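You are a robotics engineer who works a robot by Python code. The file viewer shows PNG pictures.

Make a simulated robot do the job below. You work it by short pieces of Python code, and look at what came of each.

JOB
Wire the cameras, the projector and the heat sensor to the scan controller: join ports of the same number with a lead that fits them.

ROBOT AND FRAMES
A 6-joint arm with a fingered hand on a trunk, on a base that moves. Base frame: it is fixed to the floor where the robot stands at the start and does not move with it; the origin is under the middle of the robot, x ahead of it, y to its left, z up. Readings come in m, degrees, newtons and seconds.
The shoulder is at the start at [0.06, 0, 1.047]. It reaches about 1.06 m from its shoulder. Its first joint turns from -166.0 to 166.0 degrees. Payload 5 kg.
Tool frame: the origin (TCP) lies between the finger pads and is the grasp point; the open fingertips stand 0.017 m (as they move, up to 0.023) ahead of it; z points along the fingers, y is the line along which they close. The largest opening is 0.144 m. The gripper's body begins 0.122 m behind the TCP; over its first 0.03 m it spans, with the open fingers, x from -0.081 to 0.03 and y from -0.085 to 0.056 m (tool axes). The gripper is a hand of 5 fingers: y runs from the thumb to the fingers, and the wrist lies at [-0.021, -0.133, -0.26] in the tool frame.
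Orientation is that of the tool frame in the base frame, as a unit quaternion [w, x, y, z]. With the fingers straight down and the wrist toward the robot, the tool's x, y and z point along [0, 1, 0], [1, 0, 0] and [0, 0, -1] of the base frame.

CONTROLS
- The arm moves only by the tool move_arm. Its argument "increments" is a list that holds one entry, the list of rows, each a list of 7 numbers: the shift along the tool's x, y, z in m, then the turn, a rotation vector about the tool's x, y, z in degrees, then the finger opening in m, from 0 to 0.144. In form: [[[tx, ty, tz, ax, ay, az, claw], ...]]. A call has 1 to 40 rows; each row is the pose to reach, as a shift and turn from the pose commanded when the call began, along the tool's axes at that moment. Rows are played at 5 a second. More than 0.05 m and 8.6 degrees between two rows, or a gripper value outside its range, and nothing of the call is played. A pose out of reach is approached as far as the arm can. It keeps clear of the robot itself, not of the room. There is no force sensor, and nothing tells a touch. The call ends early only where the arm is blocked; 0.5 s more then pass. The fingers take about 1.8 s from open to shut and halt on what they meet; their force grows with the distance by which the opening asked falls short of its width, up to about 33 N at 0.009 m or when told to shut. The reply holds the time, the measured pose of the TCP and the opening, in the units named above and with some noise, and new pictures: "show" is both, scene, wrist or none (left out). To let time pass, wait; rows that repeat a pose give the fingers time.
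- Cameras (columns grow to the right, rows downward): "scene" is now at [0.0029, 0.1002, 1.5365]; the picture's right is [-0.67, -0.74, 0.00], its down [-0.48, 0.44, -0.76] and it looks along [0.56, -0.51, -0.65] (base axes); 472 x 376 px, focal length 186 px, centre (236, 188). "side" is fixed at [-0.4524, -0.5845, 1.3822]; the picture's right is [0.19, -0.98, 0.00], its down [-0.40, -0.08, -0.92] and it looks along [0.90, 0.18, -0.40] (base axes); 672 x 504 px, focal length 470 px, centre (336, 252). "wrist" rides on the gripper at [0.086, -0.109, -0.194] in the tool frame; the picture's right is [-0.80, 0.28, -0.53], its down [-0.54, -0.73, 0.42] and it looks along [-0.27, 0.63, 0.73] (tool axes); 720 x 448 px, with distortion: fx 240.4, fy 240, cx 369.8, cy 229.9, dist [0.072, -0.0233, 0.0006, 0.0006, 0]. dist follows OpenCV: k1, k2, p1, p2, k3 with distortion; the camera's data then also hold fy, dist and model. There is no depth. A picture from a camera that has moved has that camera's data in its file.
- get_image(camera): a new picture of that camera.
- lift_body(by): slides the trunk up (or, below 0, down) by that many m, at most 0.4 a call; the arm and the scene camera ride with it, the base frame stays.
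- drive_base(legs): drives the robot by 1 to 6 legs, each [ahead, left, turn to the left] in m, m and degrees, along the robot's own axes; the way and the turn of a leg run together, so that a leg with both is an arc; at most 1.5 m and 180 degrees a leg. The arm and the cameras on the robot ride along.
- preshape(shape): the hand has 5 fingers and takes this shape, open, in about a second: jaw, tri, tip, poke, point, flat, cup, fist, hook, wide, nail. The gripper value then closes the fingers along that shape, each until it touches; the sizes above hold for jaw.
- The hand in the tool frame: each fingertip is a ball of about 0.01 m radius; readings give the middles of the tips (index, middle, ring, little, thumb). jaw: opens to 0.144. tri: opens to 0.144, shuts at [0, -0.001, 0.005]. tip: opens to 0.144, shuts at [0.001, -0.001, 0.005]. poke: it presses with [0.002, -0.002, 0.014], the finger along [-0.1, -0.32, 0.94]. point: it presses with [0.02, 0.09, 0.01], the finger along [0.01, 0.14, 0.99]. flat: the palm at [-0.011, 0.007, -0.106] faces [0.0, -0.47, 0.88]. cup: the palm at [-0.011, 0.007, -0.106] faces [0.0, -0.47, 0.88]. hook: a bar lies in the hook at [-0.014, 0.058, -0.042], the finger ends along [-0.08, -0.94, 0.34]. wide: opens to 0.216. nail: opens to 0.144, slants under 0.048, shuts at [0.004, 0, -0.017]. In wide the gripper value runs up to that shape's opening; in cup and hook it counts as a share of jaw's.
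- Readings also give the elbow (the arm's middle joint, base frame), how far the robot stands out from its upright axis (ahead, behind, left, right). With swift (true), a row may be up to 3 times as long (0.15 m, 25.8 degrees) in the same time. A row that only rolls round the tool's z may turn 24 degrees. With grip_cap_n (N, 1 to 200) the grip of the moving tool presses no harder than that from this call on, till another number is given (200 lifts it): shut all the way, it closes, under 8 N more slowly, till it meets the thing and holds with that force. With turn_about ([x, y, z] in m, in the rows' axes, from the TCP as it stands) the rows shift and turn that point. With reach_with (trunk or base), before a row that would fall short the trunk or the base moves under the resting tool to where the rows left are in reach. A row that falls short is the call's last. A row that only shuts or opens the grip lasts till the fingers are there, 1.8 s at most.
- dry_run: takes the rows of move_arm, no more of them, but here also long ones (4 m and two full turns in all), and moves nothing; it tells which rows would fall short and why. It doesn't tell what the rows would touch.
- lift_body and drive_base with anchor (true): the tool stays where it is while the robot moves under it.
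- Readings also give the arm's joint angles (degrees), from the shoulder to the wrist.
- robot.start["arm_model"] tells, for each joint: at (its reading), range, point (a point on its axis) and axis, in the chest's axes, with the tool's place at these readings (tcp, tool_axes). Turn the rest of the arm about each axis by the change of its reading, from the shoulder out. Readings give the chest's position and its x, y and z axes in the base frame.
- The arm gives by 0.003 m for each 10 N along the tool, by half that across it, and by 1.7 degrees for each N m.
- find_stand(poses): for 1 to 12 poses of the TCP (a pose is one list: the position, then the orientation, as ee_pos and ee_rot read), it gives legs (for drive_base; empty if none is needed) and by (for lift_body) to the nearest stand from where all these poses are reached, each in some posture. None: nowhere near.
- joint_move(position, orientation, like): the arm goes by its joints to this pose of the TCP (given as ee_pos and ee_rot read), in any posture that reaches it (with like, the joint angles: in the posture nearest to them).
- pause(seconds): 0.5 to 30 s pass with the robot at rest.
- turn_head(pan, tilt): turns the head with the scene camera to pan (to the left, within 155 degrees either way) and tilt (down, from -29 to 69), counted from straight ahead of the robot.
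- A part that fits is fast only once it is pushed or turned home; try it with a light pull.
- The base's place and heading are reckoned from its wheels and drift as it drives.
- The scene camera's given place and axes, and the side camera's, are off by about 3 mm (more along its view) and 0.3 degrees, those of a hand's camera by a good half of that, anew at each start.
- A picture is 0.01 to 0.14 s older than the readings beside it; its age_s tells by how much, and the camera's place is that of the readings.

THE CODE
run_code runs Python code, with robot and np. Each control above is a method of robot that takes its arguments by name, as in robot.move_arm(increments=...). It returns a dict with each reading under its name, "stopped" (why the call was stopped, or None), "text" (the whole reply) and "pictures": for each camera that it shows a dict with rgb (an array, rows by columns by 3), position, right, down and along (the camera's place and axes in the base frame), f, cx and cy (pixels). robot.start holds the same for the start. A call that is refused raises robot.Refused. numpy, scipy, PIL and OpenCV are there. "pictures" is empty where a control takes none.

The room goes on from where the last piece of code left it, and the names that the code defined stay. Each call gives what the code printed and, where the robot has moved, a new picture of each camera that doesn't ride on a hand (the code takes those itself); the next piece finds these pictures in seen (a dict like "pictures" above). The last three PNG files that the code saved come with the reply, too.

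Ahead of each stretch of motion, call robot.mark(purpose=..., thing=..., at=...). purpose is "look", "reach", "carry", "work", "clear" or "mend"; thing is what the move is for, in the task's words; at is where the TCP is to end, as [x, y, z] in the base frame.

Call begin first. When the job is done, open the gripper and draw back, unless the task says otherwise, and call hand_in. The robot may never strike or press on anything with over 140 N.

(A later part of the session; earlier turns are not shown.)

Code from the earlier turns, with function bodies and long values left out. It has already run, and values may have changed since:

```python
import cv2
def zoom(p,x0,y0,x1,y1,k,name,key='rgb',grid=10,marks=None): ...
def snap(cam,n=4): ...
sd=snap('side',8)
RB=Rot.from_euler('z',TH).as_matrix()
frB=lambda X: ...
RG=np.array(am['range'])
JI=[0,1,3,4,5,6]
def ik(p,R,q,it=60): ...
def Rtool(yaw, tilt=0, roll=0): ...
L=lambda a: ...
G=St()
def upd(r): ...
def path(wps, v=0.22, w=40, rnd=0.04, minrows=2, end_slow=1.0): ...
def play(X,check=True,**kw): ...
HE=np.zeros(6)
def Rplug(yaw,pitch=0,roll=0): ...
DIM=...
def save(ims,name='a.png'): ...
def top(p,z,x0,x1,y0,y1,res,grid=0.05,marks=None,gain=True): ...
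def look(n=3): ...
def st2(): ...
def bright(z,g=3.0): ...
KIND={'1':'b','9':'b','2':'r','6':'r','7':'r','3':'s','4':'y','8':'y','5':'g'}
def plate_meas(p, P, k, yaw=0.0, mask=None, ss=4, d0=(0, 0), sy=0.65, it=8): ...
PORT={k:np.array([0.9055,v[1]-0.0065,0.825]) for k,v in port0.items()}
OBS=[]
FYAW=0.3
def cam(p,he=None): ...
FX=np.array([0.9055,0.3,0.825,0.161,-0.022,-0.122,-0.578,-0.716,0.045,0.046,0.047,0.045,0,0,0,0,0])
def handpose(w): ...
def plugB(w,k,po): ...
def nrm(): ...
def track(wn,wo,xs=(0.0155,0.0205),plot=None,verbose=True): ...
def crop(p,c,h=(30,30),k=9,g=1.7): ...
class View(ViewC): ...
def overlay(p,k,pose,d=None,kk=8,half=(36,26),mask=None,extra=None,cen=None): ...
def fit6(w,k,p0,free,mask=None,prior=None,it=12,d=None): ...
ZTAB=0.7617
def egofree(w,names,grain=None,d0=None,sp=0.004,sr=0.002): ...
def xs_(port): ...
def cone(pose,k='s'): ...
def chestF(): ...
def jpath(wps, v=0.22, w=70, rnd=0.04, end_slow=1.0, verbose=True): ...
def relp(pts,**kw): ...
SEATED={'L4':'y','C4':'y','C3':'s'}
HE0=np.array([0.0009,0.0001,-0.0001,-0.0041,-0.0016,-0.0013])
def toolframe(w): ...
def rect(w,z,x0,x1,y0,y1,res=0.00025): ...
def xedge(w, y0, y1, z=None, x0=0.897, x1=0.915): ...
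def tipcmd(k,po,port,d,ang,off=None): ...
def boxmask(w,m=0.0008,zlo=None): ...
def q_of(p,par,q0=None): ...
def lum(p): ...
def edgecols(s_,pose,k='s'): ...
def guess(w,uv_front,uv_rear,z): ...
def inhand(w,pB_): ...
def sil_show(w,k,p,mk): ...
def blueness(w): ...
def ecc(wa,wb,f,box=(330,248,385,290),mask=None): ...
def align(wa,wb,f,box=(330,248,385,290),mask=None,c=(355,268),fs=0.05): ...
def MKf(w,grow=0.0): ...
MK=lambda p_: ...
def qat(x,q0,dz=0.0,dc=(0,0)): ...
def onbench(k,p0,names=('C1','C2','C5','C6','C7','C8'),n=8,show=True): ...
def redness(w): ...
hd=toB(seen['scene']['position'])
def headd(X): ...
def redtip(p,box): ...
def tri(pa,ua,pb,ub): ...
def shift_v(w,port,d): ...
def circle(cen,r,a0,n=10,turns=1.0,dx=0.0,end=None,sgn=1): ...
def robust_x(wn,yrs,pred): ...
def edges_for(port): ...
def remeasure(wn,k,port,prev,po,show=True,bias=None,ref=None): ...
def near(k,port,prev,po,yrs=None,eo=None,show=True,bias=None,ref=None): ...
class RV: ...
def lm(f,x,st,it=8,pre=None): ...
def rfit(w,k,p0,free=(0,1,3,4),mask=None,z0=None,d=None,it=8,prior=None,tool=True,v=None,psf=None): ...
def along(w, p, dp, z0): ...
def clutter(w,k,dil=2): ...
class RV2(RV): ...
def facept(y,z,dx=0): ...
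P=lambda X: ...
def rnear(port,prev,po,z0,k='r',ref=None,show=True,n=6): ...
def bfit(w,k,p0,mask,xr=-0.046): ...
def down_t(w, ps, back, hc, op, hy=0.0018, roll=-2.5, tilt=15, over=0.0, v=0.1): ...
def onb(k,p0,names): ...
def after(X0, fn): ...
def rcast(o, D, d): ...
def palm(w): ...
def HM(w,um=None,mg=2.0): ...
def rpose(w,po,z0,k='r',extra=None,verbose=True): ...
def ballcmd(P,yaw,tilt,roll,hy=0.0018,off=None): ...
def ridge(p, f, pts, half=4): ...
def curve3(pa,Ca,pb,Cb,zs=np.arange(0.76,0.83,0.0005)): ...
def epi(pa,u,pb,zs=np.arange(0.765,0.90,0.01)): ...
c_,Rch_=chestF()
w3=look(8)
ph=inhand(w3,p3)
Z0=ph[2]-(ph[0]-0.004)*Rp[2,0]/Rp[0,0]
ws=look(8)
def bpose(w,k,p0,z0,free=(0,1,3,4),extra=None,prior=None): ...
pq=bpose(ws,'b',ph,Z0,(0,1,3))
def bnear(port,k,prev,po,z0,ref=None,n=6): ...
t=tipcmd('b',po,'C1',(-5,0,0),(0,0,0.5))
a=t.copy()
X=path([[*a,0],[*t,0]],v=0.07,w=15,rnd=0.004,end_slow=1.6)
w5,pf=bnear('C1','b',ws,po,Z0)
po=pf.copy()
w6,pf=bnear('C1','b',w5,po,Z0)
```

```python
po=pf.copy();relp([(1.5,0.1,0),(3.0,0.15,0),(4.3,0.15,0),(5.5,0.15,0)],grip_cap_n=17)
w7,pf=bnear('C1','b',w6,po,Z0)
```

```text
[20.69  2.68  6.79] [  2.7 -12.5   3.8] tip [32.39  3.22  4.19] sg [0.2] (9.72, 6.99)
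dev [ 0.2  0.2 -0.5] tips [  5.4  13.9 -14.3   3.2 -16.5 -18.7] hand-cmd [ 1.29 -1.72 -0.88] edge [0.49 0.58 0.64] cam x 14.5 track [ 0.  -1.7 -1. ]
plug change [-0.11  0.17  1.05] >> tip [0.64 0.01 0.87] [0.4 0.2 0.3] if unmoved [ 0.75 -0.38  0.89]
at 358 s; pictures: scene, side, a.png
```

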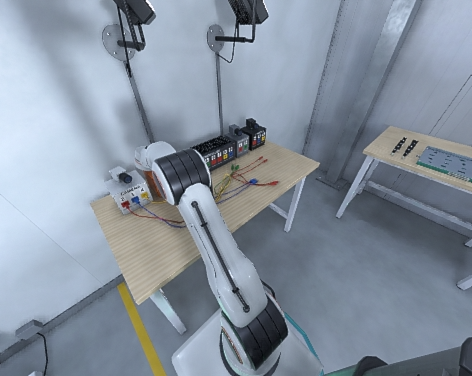

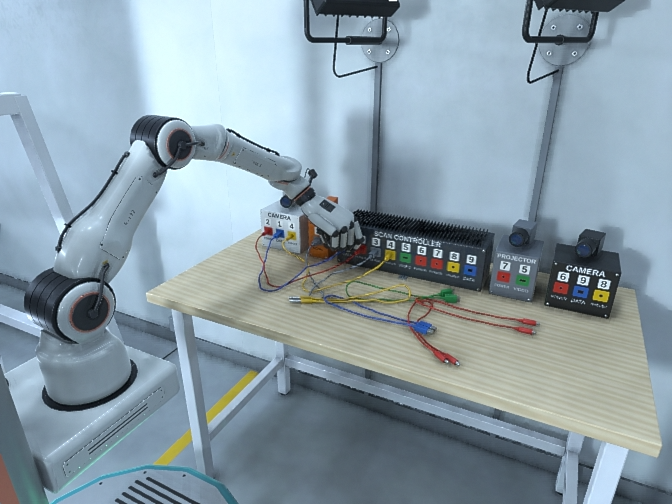

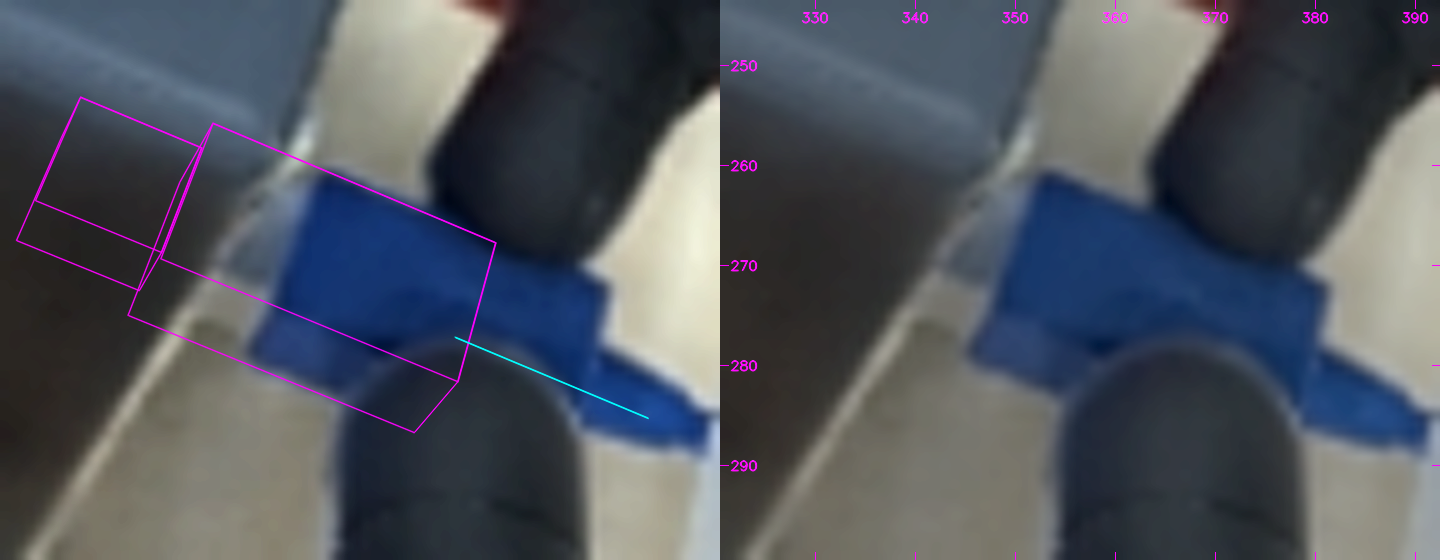

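```python
po=pf.copy();relp([(2,0.1,-0.3),(4,0.15,-0.4),(6,0.15,-0.4),(7.5,0.15,-0.4)],grip_cap_n=18)
w8,pf=bnear('C1','b',w7,po,Z0)
```

```text
[19.97  1.83  6.95] [  0.5 -12.5   3.8] tip [31.69  1.93  4.36] sg [0.3] (7.65, 6.7)
dev [-0.8 -1.2  0.7] tips [  4.3  14.4 -15.6   3.2 -16.5 -18.7] hand-cmd [ 0.3  -1.93 -1.39] edge [1.46 1.57 1.64] cam x 21.7 track [-0.   1.1 -1.7]
plug change [-0.72 -0.85 -2.15] >> tip [ 6.39 -1.36 -0.02] [-1.9  0.2  0.8] if unmoved [ 7.17 -0.1  -0.09]
at 359 s; pictures: scene, side, a.png
```

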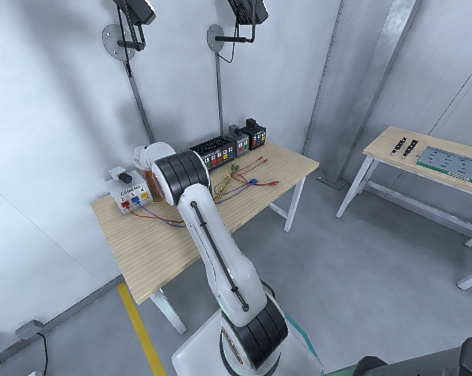

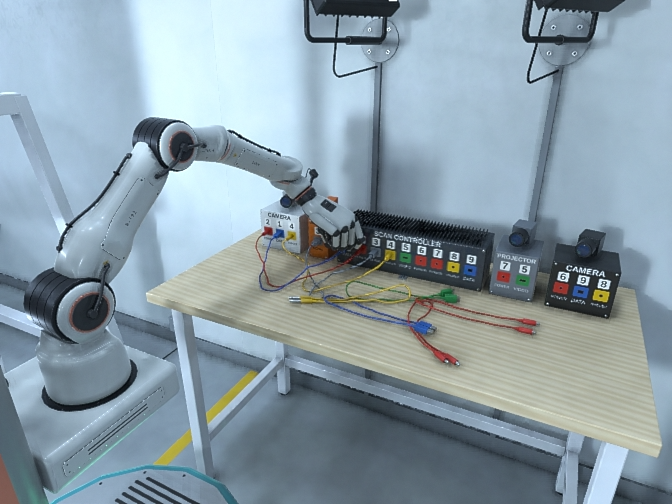

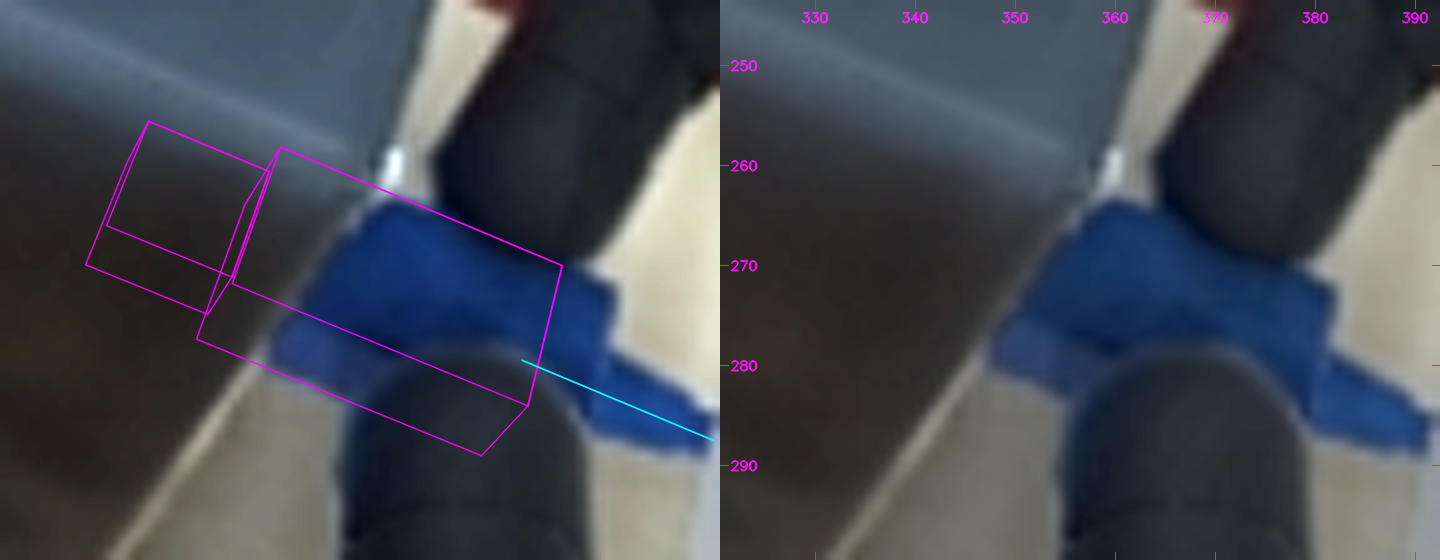

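```python
po=po.copy();po[0]-=0.0007;relp([(2,0,0),(4,0,0),(6,0,0),(8,0,0),(9.5,0,0)])
w9,pf=bnear('C1','b',w8,po,Z0)
```

```text
[17.74  2.8   7.44] [  3.4 -12.5   3.8] tip [29.43  3.5   4.85] sg [0.8] (7.14, 6.46)
dev [-4.  -0.7 -0.8] tips [  4.2  14.6 -14.5   0.8 -16.4 -19.1] hand-cmd [-2.95 -2.04 -1.35] edge [-0.04  0.55  0.71] cam x 27.6 track [ 0.  -0.5  1.5]
plug change [-2.25  0.12  0.76] >> tip [10.38  0.23 -0.03] [0.9 0.2 0.2] if unmoved [12.72 -0.15 -0.15]
at 360 s; pictures: scene, side, a.png
```

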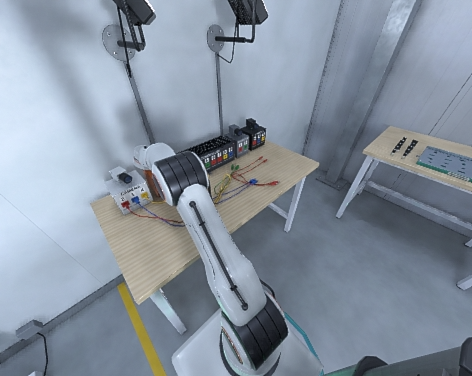

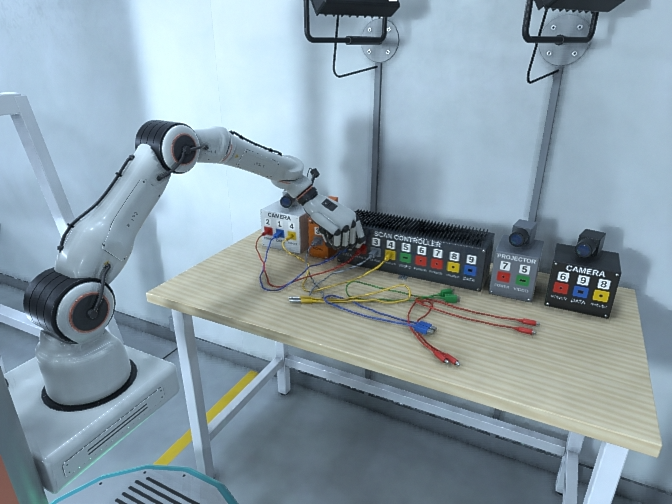

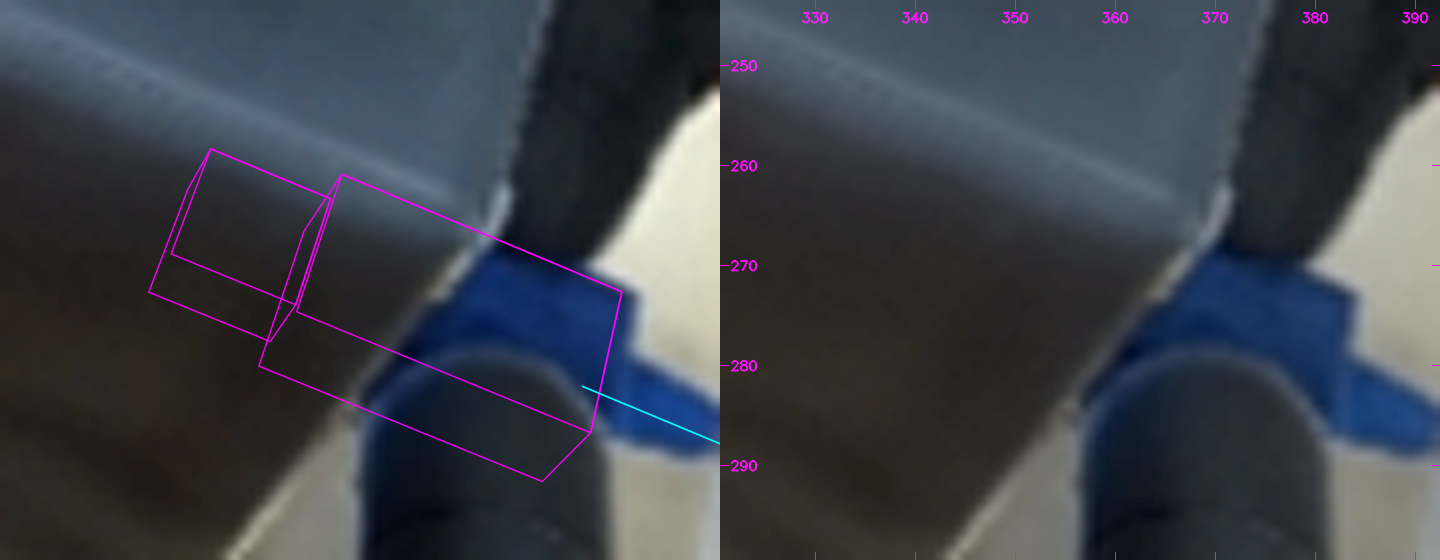

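```python
po=pf.copy();relp([(1.5,0,0),(1.5,0,0),(-2.5,0,0),(-6.0,0,0)])
relp([(0,0,0),(-2.5,0,0),(-4.2,0,0)],grip_cap_n=3)
w10,pf=bnear('C1','b',w9,po,Z0)
```

```text
[22.14  4.12  6.47] [  2.1 -12.5   3.8] tip [33.85  4.55  3.87] sg [0.5] (5.56, 6.08)
dev [ 2.4 -2.4 -0.1] tips [  3.9  14.9 -14.3   4.6 -17.7 -18.5] hand-cmd [ 3.5  -1.83 -1.31] edge [1.3  1.5  1.72] cam x 23.5 track [-0.   1.7 -0.5]
plug change [ 4.41  1.31 -1.31] >> tip [11.2  1.5 -0.1] [0.1 0.1 0.4] if unmoved [ 6.64  0.61 -0.07]
at 363 s; pictures: scene, side, a.png
```

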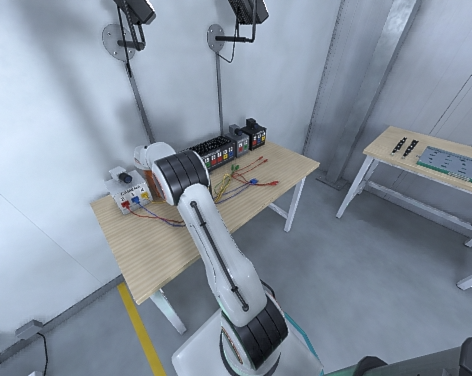

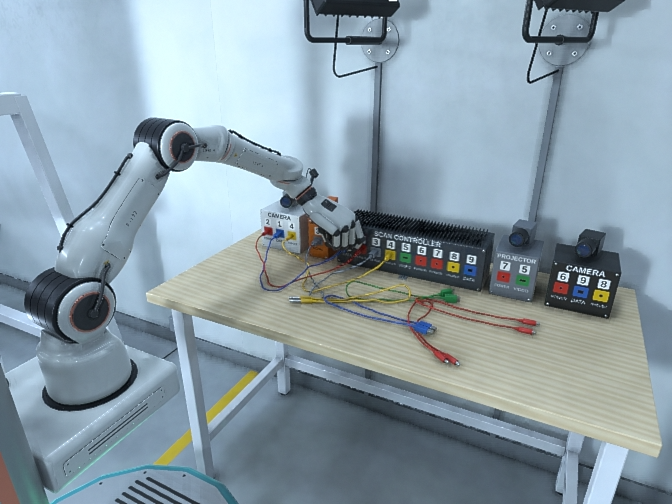

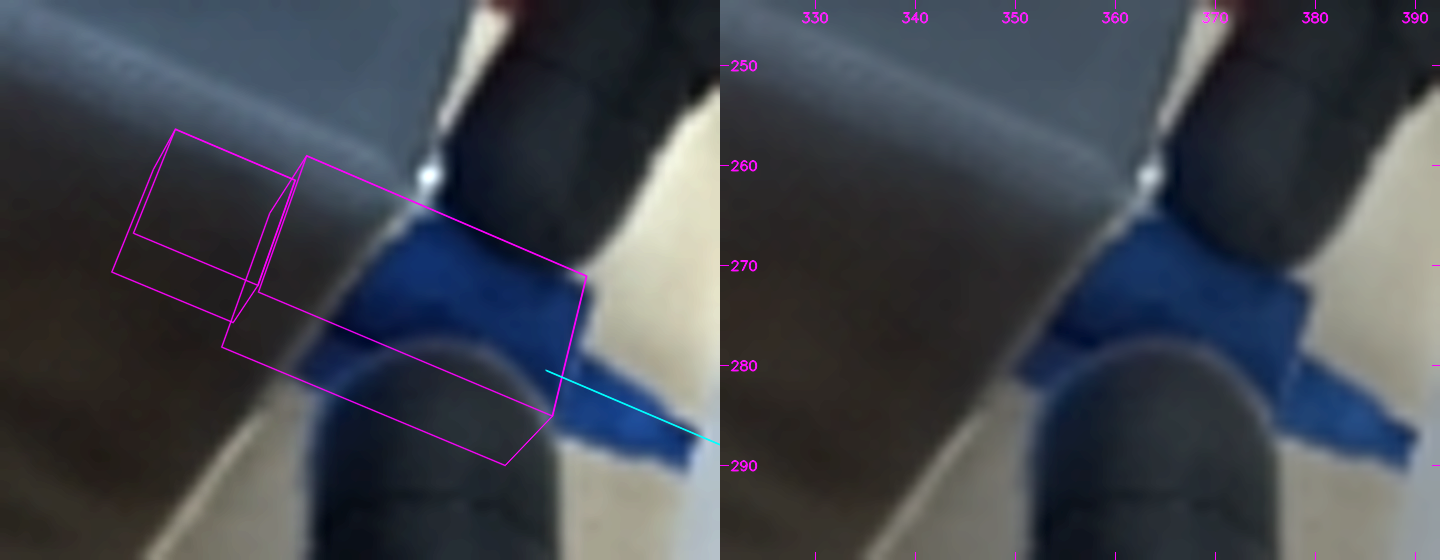

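```python
SEATED['C1']='b'
s1=snap('side',10);s1['corr']=sd['corr'].copy()
save([top(s1,ZTAB+0.005,0.48,0.90,-0.74,-0.05,0.0005,grid=0.02)],'a.png')
am=robot.start['arm_model'];print([j['range'] for j in (am['joints'] if isinstance(am,dict) and 'joints' in am else am) if isinstance(j,dict)] if not isinstance(am,dict) or 'joints' in am else am)
print(hd,c_)
```

```text
{'at': [-36.23, -17.36, 0.0, 119.11, -43.26, 58.85, 32.95], 'range': [[-164.0, 164.0], [-84.0, 118.0], [0.0, 0.0], [2.0, 147.0], [-164.0, 164.0], [-164.0, 164.0], [-172.0, 172.0]], 'point': [[0.0598, -0.0007, -0.1714], [0.0597, -0.0008, 0.0003], [0.0342, -0.0196, 0.1015], [0.0047, -0.0414, 0.3495], [0.1148, 0.0393, 0.3612], [0.3351, 0.2008, 0.3046], [0.3772, 0.2008, 0.2487]], 'axis': [[0.0003, 0.0008, -1.0], [-0.5911, 0.8066, 0.0005], [0.0, 0.0, 0.0], [-0.5911, 0.8066, 0.0005], [0.7898, 0.5788, -0.203], [-0.075, 0.7272, -0.6823], [0.6021, 0.0008, -0.7984]], 'slides': [False, False, False, False, False, False, False], 'tcp': [0.4685, 0.2223, 0.0444], 'tool_axes': [[-0.0001, 1.0, 0.0009], [1.0, 0.0001, 0.0003], [0.0003, 0.0009, -1.0]]}
[0.115  0.185  1.4368] [0.1101 0.0848 0.9461]
at 363 s; pictures: a.png
```

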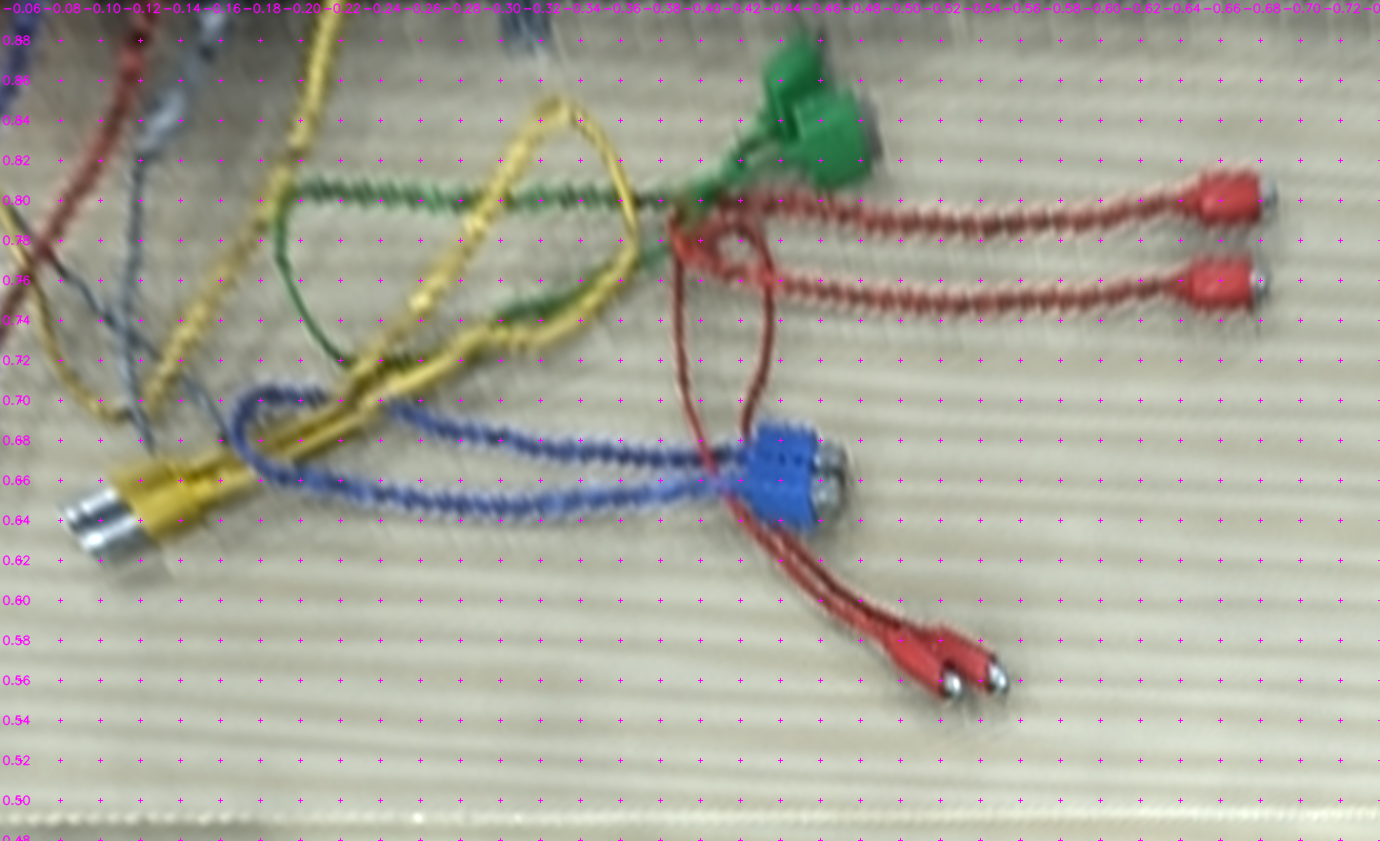

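```python
poses={'C5':[0.885,-0.312,0.81,0,13,5],'C5s':[0.80,-0.312,0.81,0,13,5],'C9':[0.885,-0.495,0.81,0,13,5],'P5':[0.885,-0.63,0.81,0,13,0],'R8':[0.885,-0.81,0.81,0,13,5],'R6s':[0.80,-0.72,0.81,0,13,0],
 'y2':[0.652,-0.135,0.757,113,13,0],'y2h':[0.652,-0.135,0.82,113,13,0],'b2':[0.66,-0.44,0.757,-95,13,3],'r3':[0.575,-0.51,0.757,-130,13,0],'r3h':[0.575,-0.51,0.81,-130,13,0],'r2':[0.76,-0.66,0.757,-88,13,3],'r2b':[0.80,-0.66,0.757,-88,13,6],'r2bh':[0.80,-0.66,0.80,-88,13,6],'g':[0.828,-0.46,0.757,-65,13,5],'g2':[0.855,-0.445,0.757,-30,15,3]}
def evalstand2(c,verbose=False):
    c=np.array(c,float);I=np.eye(3);home=np.array([0.72,c[1],0.86,0,13,0]);qh,e,_=ik(home[:3]-c,Rtool(*home[3:]),np.array([0,20,0,100,-70,60,100.]),100);res={}
    for k,x in poses.items():
        x=np.array(x,float);q=qh.copy();em=0
        for t in np.linspace(0,1,15)[1:]:
            y=home+(x-home)*t;q,e,sv=ik(y[:3]-c,Rtool(*y[3:]),q,30);em=max(em,e)
        res[k]=(q.round().astype(int).tolist(),round(em,3),round(sv,3))
    bad=[k for k,v in res.items() if v[1]>0.001];mg=min(min((np.array(v[0])-RG[:,0])[JI].min(),(RG[:,1]-np.array(v[0]))[JI].min()) for k,v in res.items() if k not in bad)
    if verbose:
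        for k,v in res.items(): print(k,v)
    return bad,mg,min(v[0][3] for v in res.values()),max(v[0][5] for v in res.values()),min(abs(v[0][5]) for v in res.values())
for x in (0.12,0.16,0.19):
    for y in (-0.45,-0.55,-0.62):
        for z in (0.947,1.03): print(x,y,z,evalstand2([x,y,z]))
```

```text
0.12 -0.45 0.947 (['r3', 'r3h'], np.float64(11.0), 41, 139, 11)
0.12 -0.45 1.03 (['y2', 'r3', 'r3h'], np.float64(5.0), 45, 125, 4)
0.12 -0.55 0.947 (['r3', 'r3h'], np.float64(6.0), 37, 139, 8)
0.12 -0.55 1.03 (['y2', 'r3', 'r3h'], np.float64(0.0), 39, 127, 3)
0.12 -0.62 0.947 (['r3', 'r3h', 'g'], np.float64(2.0), 14, 164, 12)
0.12 -0.62 1.03 (['b2', 'r3', 'r3h'], np.float64(10.0), 12, 154, 3)
0.16 -0.45 0.947 (['r3', 'r3h'], np.float64(8.0), 59, 126, 8)
0.16 -0.45 1.03 (['y2', 'r3', 'r3h'], np.float64(2.0), 62, 114, 8)
0.16 -0.55 0.947 (['r3', 'r3h'], np.float64(2.0), 56, 127, 5)
0.16 -0.55 1.03 (['y2', 'b2', 'r3', 'r3h'], np.float64(22.0), 58, 114, 2)
0.16 -0.62 0.947 (['b2', 'r3', 'r3h'], np.float64(24.0), 46, 135, 10)
0.16 -0.62 1.03 (['b2', 'r3', 'r3h'], np.float64(17.0), 47, 123, 6)
0.19 -0.45 0.947 (['r3', 'r3h'], np.float64(6.0), 69, 119, 6)
0.19 -0.45 1.03 (['y2', 'y2h', 'r3', 'r3h'], np.float64(0.0), 71, 108, 6)
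0.19 -0.55 0.947 (['b2', 'r3', 'r3h'], np.float64(23.0), 67, 120, 5)
0.19 -0.55 1.03 (['y2', 'b2', 'r3', 'r3h'], np.float64(18.0), 68, 109, 3)
0.19 -0.62 0.947 (['b2', 'r3', 'r3h'], np.float64(21.0), 58, 126, 10)
0.19 -0.62 1.03 (['b2', 'r3', 'r3h'], np.float64(14.0), 59, 115, 8)
at 363 s; pictures: none, as the robot has not moved
```

```python
poses.update({'r3b':[0.575,-0.51,0.757,-110,5,0],'r3c':[0.575,-0.51,0.757,-130,0,0]})
for c in ([0.15,-0.45,0.947],[0.15,-0.33,0.92]):
    print(c,evalstand2(c,True))
# other wrist branch for the red pair
for c in ([0.15,-0.45,0.947],):
    x=np.array(poses['r3']);rs=np.random.RandomState(1);sol=set()
    for i in range(40):
        q0=np.array([0,20,0,100,rs.uniform(-160,160),rs.uniform(-150,150),rs.uniform(-170,170)]);q,e,sv=ik(x[:3]-np.array(c),Rtool(*x[3:]),q0,150)
        if e<1e-3: sol.add(tuple((q/2).round().astype(int)*2))
    print([tuple(int(a) for a in s_) for s_ in sol])
```

```text
C5 ([-23, 39, 0, 74, -61, 87, 105], np.float64(0.0), np.float64(0.086))
C5s ([-26, 27, 0, 94, -60, 82, 114], np.float64(0.0), np.float64(0.105))
C9 ([-6, 32, 0, 86, -59, 71, 101], np.float64(0.0), np.float64(0.098))
P5 ([4, 32, 0, 87, -63, 64, 98], np.float64(0.0), np.float64(0.096))
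R8 ([23, 39, 0, 74, -50, 56, 77], np.float64(0.0), np.float64(0.085))
R6s ([15, 22, 0, 103, -64, 52, 99], np.float64(0.0), np.float64(0.093))
y2 ([-29, 10, 0, 129, 66, 9, -58], np.float64(0.0), np.float64(0.016))
y2h ([-29, 3, 0, 126, 26, 16, -21], np.float64(0.0), np.float64(0.031))
b2 ([-8, 33, 0, 93, -38, 110, 163], np.float64(0.0), np.float64(0.103))
r3 ([9, 26, 0, 105, -24, 105, 172], np.float64(0.035), np.float64(0.118))
r3h ([9, 22, 0, 103, -29, 114, 172], np.float64(0.016), np.float64(0.115))
r2 ([11, 49, 0, 67, -58, 119, 135], np.float64(0.0), np.float64(0.071))
r2b ([10, 54, 0, 57, -59, 122, 133], np.float64(0.0), np.float64(0.06))
r2bh ([10, 51, 0, 55, -63, 128, 127], np.float64(0.0), np.float64(0.055))
g ([-9, 51, 0, 61, -59, 119, 132], np.float64(0.0), np.float64(0.066))
g2 ([-14, 43, 0, 76, -63, 95, 123], np.float64(0.0), np.float64(0.087))
r3b ([7, 23, 0, 108, -29, 104, 161], np.float64(0.0), np.float64(0.119))
r3c ([15, 22, 0, 110, -16, 99, 168], np.float64(0.0), np.float64(0.123))
[0.15, -0.45, 0.947] (['r3', 'r3h'], np.float64(4.0), 55, 128, 9)
C5 ([-12, 32, 0, 82, -60, 79, 100], np.float64(0.0), np.float64(0.095))
C5s ([-14, 19, 0, 101, -60, 74, 108], np.float64(0.0), np.float64(0.111))
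C9 ([5, 30, 0, 85, -56, 66, 91], np.float64(0.0), np.float64(0.096))
P5 ([16, 34, 0, 81, -59, 60, 86], np.float64(0.0), np.float64(0.09))
R8 ([32, 49, 0, 54, -43, 62, 58], np.float64(0.0), np.float64(0.067))
R6s ([27, 26, 0, 92, -56, 48, 84], np.float64(0.0), np.float64(0.086))
y2 ([-11, 1, 0, 135, 59, 22, -70], np.float64(0.0), np.float64(0.041))
y2h ([-11, -6, 0, 132, 36, 29, -50], np.float64(0.0), np.float64(0.055))
b2 ([4, 31, 0, 93, -46, 112, 152], np.float64(0.0), np.float64(0.101))
r3 ([21, 28, 0, 98, -36, 114, 165], np.float64(0.0), np.float64(0.107))
r3h ([21, 24, 0, 95, -42, 123, 160], np.float64(0.0), np.float64(0.1))
r2 ([20, 54, 0, 54, -67, 126, 120], np.float64(0.0), np.float64(0.055))
r2b ([20, 60, 0, 41, -69, 131, 115], np.float64(0.0), np.float64(0.038))
r2bh ([20, 59, 0, 37, -76, 140, 107], np.float64(0.0), np.float64(0.03))
g ([1, 48, 0, 63, -62, 116, 124], np.float64(0.0), np.float64(0.069))
g2 ([-3, 39, 0, 80, -63, 89, 117], np.float64(0.0), np.float64(0.092))
r3b ([20, 25, 0, 101, -40, 111, 147], np.float64(0.0), np.float64(0.11))
r3c ([27, 25, 0, 101, -28, 111, 155], np.float64(0.0), np.float64(0.111))
[0.15, -0.33, 0.92] ([], np.float64(7.0), 37, 140, 22)
[(10, 26, 0, 106, -138, -104, 64)]
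at 363 s; pictures: none, as the robot has not moved
```

```python
print(RB,FX,HE,HE0,len(OBS));print(evalstand2([0.16,-0.36,0.947],True))
```

```text
[[ 0.9625  0.2714  0.    ]
 [-0.2714  0.9625 -0.    ]
 [-0.      0.      1.    ]] [ 0.9068  0.3437  0.8205  0.1607 -0.0243 -0.1254 -0.5801 -0.7187  0.0451  0.046   0.0477  0.0449  0.0001 -0.      0.0001  0.0001 -0.0002] [ 0.0005 -0.0004  0.0009 -0.0035 -0.0021 -0.0004] [ 0.0009  0.0001 -0.0001 -0.0041 -0.0016 -0.0013] 77
C5 ([-15, 33, 0, 84, -60, 78, 105], np.float64(0.0), np.float64(0.097))
C5s ([-18, 21, 0, 103, -60, 73, 113], np.float64(0.0), np.float64(0.112))
C9 ([2, 30, 0, 89, -57, 64, 97], np.float64(0.0), np.float64(0.099))
P5 ([13, 33, 0, 86, -61, 58, 93], np.float64(0.0), np.float64(0.092))
R8 ([30, 45, 0, 65, -45, 55, 66], np.float64(0.0), np.float64(0.077))
R6s ([24, 25, 0, 98, -60, 46, 92], np.float64(0.0), np.float64(0.084))
y2 ([-16, 4, 0, 136, 74, 17, -80], np.float64(0.0), np.float64(0.03))
y2h ([-16, -4, 0, 134, 42, 22, -49], np.float64(0.0), np.float64(0.042))
b2 ([1, 31, 0, 96, -42, 107, 158], np.float64(0.0), np.float64(0.106))
r3 ([19, 28, 0, 103, -31, 107, 170], np.float64(0.0), np.float64(0.115))
r3h ([19, 23, 0, 101, -36, 116, 166], np.float64(0.0), np.float64(0.11))
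r2 ([18, 51, 0, 62, -61, 118, 128], np.float64(0.0), np.float64(0.067))
r2b ([18, 56, 0, 52, -62, 121, 126], np.float64(0.0), np.float64(0.055))
r2bh ([18, 54, 0, 50, -66, 128, 120], np.float64(0.0), np.float64(0.05))
g ([-2, 48, 0, 68, -58, 111, 130], np.float64(0.0), np.float64(0.074))
g2 ([-6, 39, 0, 83, -62, 87, 122], np.float64(0.0), np.float64(0.095))
r3b ([17, 25, 0, 106, -35, 105, 153], np.float64(0.0), np.float64(0.116))
r3c ([25, 24, 0, 106, -23, 103, 159], np.float64(0.0), np.float64(0.118))
([], np.float64(2.0), 50, 128, 17)
at 363 s; pictures: none, as the robot has not moved
```

```python
c0=G.cp.copy();pr=G.cpar.copy();bkp=[0.61,-0.055,0.87,-8,13,0,0.03]
robot.mark(purpose='clear',thing='blue lead plug in port 1 of the scan controller',at=L(frB(bkp[:3])))
play([np.r_[c0+[0.002,0,0],pr,0.024]],grip_cap_n=5)
play(path([[*(c0+[-0.006,0,0.026]),*pr,0.024],[*(c0+[-0.035,0,0.04]),*pr,0.026]],v=0.12,rnd=0.012))
w1=look(6);w1['corr']=w10['corr'].copy();print(cam(w1)[0])
def rears(w,ports,name='b.png'):
    ims=[]
    for port in ports:
        k=KIND[port[1]];h=0.003 if k in 'yr' else DIM[k][5]
        xs,im=rect(w,PORT[port][2]+h,PORT[port][0]-0.042,PORT[port][0]+0.006,PORT[port][1]-0.014,PORT[port][1]+0.014,0.00008);im=np.ascontiguousarray(np.clip(im[::-1,::-1]*1.5,0,255).astype(np.uint8))[:595,:345].copy()
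        for x in (0,-0.029): r=int((0.006-x)/0.00008);cv2.line(im,(0,r),(70,r),(255,0,255),1);cv2.line(im,(im.shape[1]-70,r),(im.shape[1],r),(255,0,255),1)
        cv2.putText(im,port,(5,585),0,0.8,(255,0,255),2);ims.append(im)
    save(ims,name)
rears(w1,['S3','C1','C2','C3','C4'])
```

```text
[ 0.8963 -0.0093  1.0518]
at 366 s; pictures: scene, side, b.png
```

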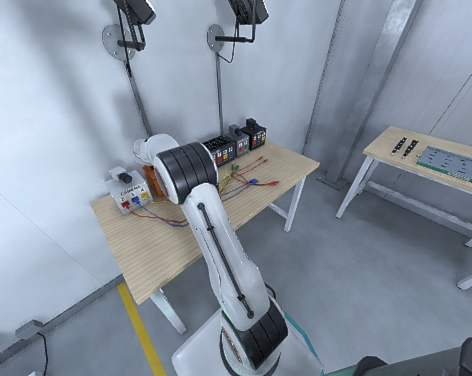

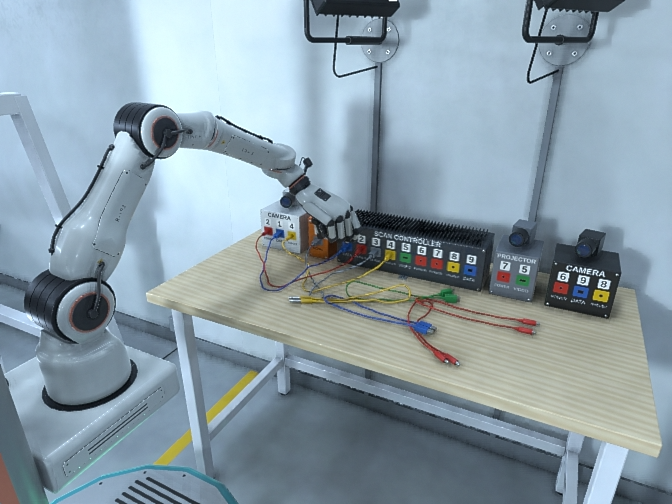

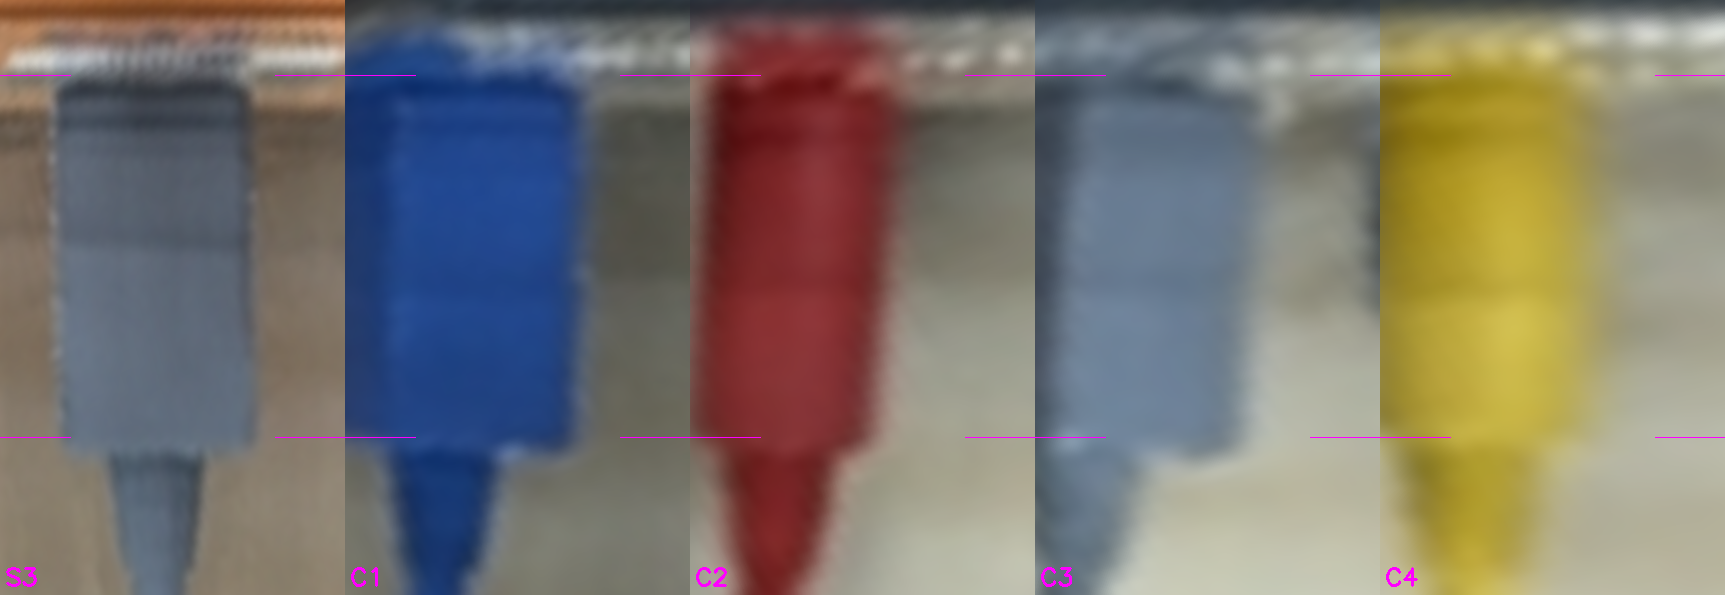

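```python
SC,SR=cam(sd)
play(jpath([bkp],v=0.25))
robot.mark(purpose='reach',thing='green lead',at=L(frB([0.66,-0.50,0.87])))
cB,RchB=chestF();leg=RchB.T@np.array([0.16-cB[0],-0.36-cB[1],0]);print(leg)
pb=G.p.copy();r=robot.drive_base(legs=[[float(leg[0]),float(leg[1]),0.0]]);print(r['stopped']);dp=G.cp-G.p;dpar=G.cpar-G.par;upd(r)
print(G.p,G.par,chestF(),r['text'][-700:])
```

```text
rows 8 max turn 1.5 tilt 11.0 13.0 roll -3.0 0.0 {'err': np.float64(0.0), 'smin': np.float64(0.096), 'dq': array([1., 7., 0., 8., 0., 0., 3.]), 'q': array([ -1.,  -5.,   0., 127., -65.,  72., 107.]), 'lo': array([ -1.,  -5.,   0.,  83., -66.,  70.,  94.]), 'hi': array([  6.,  32.,   0., 127., -65.,  72., 107.])}
[ 0.0514 -0.4451 -0.0001]
None
[ 0.6622 -0.5039  0.8702] [-7.6974 12.8807  0.0933] (array([ 0.1608, -0.3604,  0.9469]), array([[ 1.    ,  0.0054,  0.0005],
       [-0.0054,  1.    ,  0.0005],
       [-0.0005, -0.0005,  1.    ]])) t: 370.5
ee_pos: [0.5006, -0.6647, 0.8702]
ee_rot: [0.022, 0.973, -0.202, 0.11]
opening: 0.0281
shape: nail
fingertips: [[0.004, 0.0253, -0.0164], [-0.0129, -0.0051, -0.0669], [-0.0351, -0.0101, -0.079], [-0.0519, -0.0116, -0.0876], [0.0031, -0.0259, -0.0179]]
joint angles: [-0.3, -4.6, 0.0, 126.4, -65.1, 71.1, 106.5]
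elbow: [0.1255, -0.4101, 1.3024]
trunk travel left (down, up): [-0.357, 0.233]
robot x, y, heading: [0.0566, -0.3943, -15.8]
stands out: [0.574, 0.319, 0.319, 0.319]
chest position: [0.0569, -0.3905, 0.9469]
chest axes: [[0.961, -0.2766, -0.0005], [0.2766, 0.961, -0.0005], [0.0006, 0.0003, 1.0]]
head pan, tilt: [-42.3, 40.7]
at 371 s; pictures: scene, side
```

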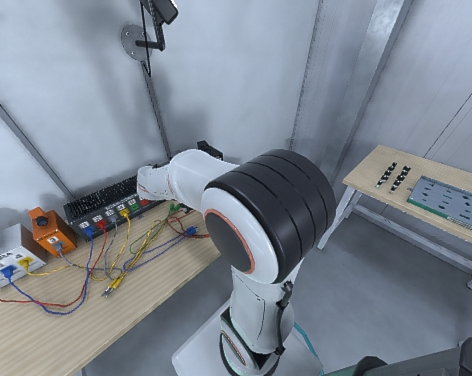

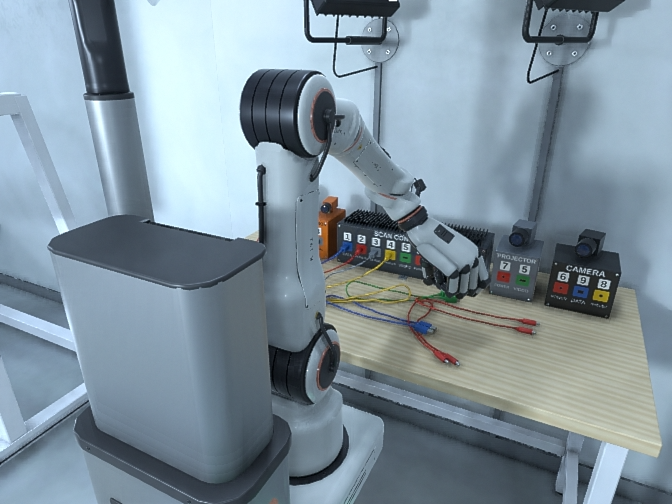

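```python
cN,RN=chestF();G.cp=G.cp+(cN-cB)*[1,1,0];G.cpar=G.cpar+[-0.05,0,0]
w1=look(10);st2()
save([bright(zoom(w1,0,0,720,448,2,None,grid=50),1.1)],'a.png')
for k in ['C5','C6','C7','C8','C9','P7','P5','R6','R9','R8']:
    r=plate_meas(w1,PORT[k],KIND[k[1]],FYAW,it=14)
    print(k,None if r is None else (r[0].round(1),r[1].round(2),r[2].round(2),round(r[3],1)))
```

```text
t 370.5 tcp [ 0.662  -0.502   0.8713] [-7.77 12.95  0.03] dev mm [ 1.9 -1.3  1.3] [ 0.28 -0.05  0.03] open 0.0281 tips [  4.   25.3 -16.4   3.1 -25.9 -17.9]
C5 None
C6 None
C7 None
C8 None
C9 (array([ 81.9, 231.9]), array([0.11, 0.29]), array([0.03, 0.03]), np.float64(3.6))
P7 (array([151.7, 169.4]), array([0.28, 0.19]), array([0.02, 0.02]), np.float64(2.1))
P5 (array([179.6, 144.8]), array([0.68, 0.27]), array([0.03, 0.03]), np.float64(1.8))
R6 (array([219.2, 108.7]), array([0.51, 0.11]), array([0.02, 0.04]), np.float64(1.9))
R9 (array([234.5,  94.8]), array([0.6 , 0.27]), array([0.03, 0.05]), np.float64(2.7))
R8 (array([247.6,  82.4]), array([0.62, 0.19]), array([0.04, 0.06]), np.float64(12.0))
at 371 s; pictures: a.png
```

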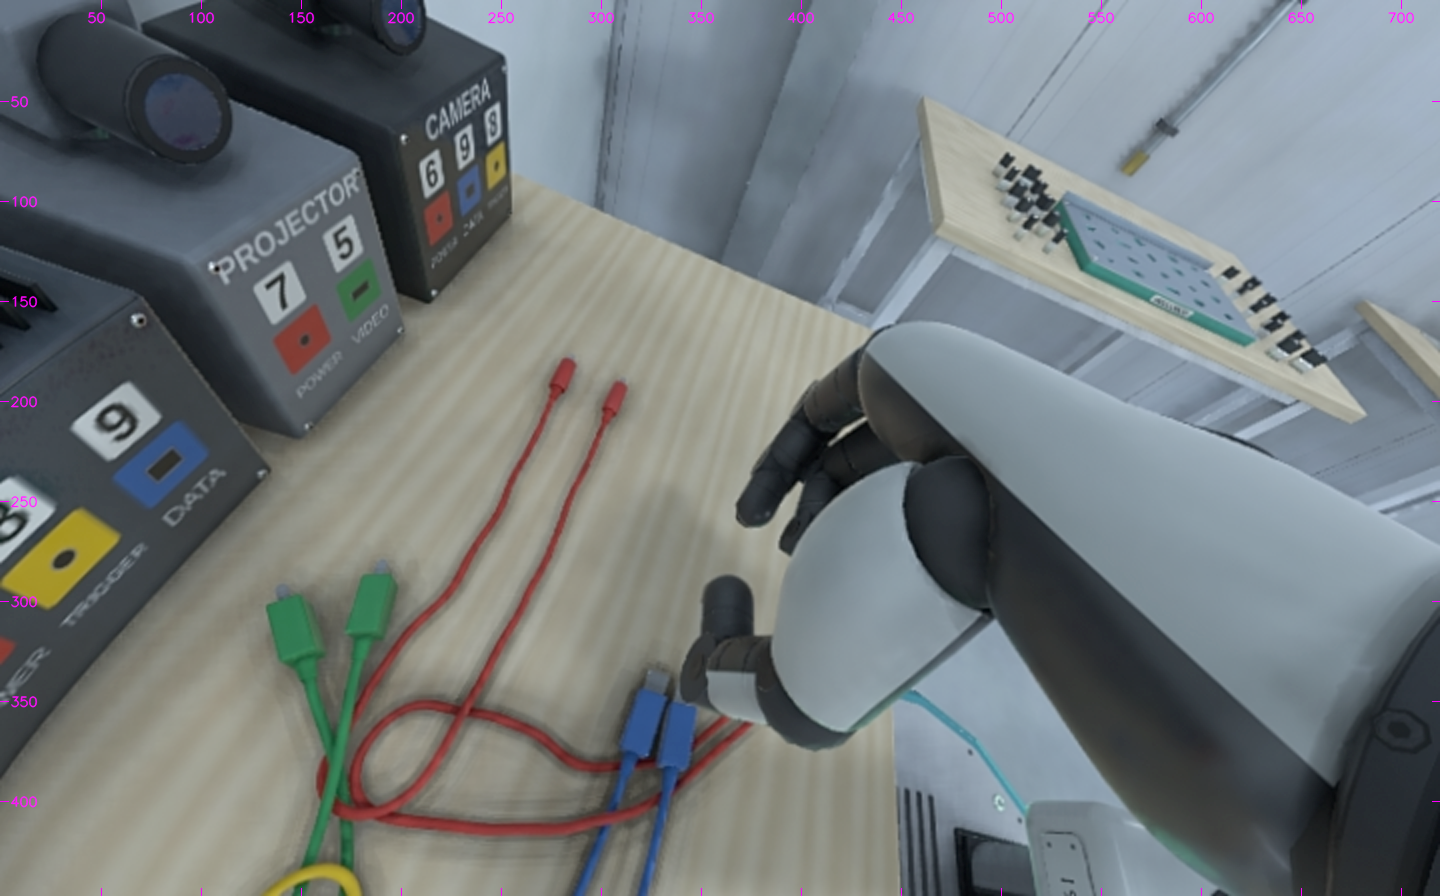

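```python
egofree(w1,['C9','P7','P5','R6','R9','R8'],sr=0.0015)
save([top(w1,ZTAB+0.005,0.62,0.92,-0.74,-0.34,0.0003,grid=0.02)],'a.png')
zs=ZTAB+DIM['g'][4];NOM=np.zeros((448,720),bool);GP=[]
for a,b in (((143,303),(152,329)),((189,292),(184,315))):
    g0=guess(w1,a,b,zs+0.004);p,sg,rm=fit6(w1,'g',np.r_[g0[:2],zs,g0[2],0,90],[0,1,3],NOM);p,sg,rm=fit6(w1,'g',p,[0,1,3,4,5],NOM);print(p,sg,rm);GP.append(p)
save([overlay(w1,'g',p,kk=11,half=(30,34)) for p in GP],'b.png')
```

```text
206 corr [ 0.66 -0.58 -0.72] [-0.04 -0.    0.08] sig [0.4965 0.2559 0.4973] res [ 0.2  0.5  1.  -0.  -2.1 -1.1  0.8  0.9  0.1 -0.6 -0.2  0.4]
[  0.8559  -0.46     0.7716 -46.5487   3.5767  89.4069] [0.0001 0.0001 0.1587 0.5728 0.2246] (2.96, 3.87)
[  0.8267  -0.4816   0.7716 -72.4097   1.2037  89.2465] [0.0001 0.0001 0.2147 0.6288 0.2962] (2.68, 3.28)
at 371 s; pictures: a.png, b.png
```

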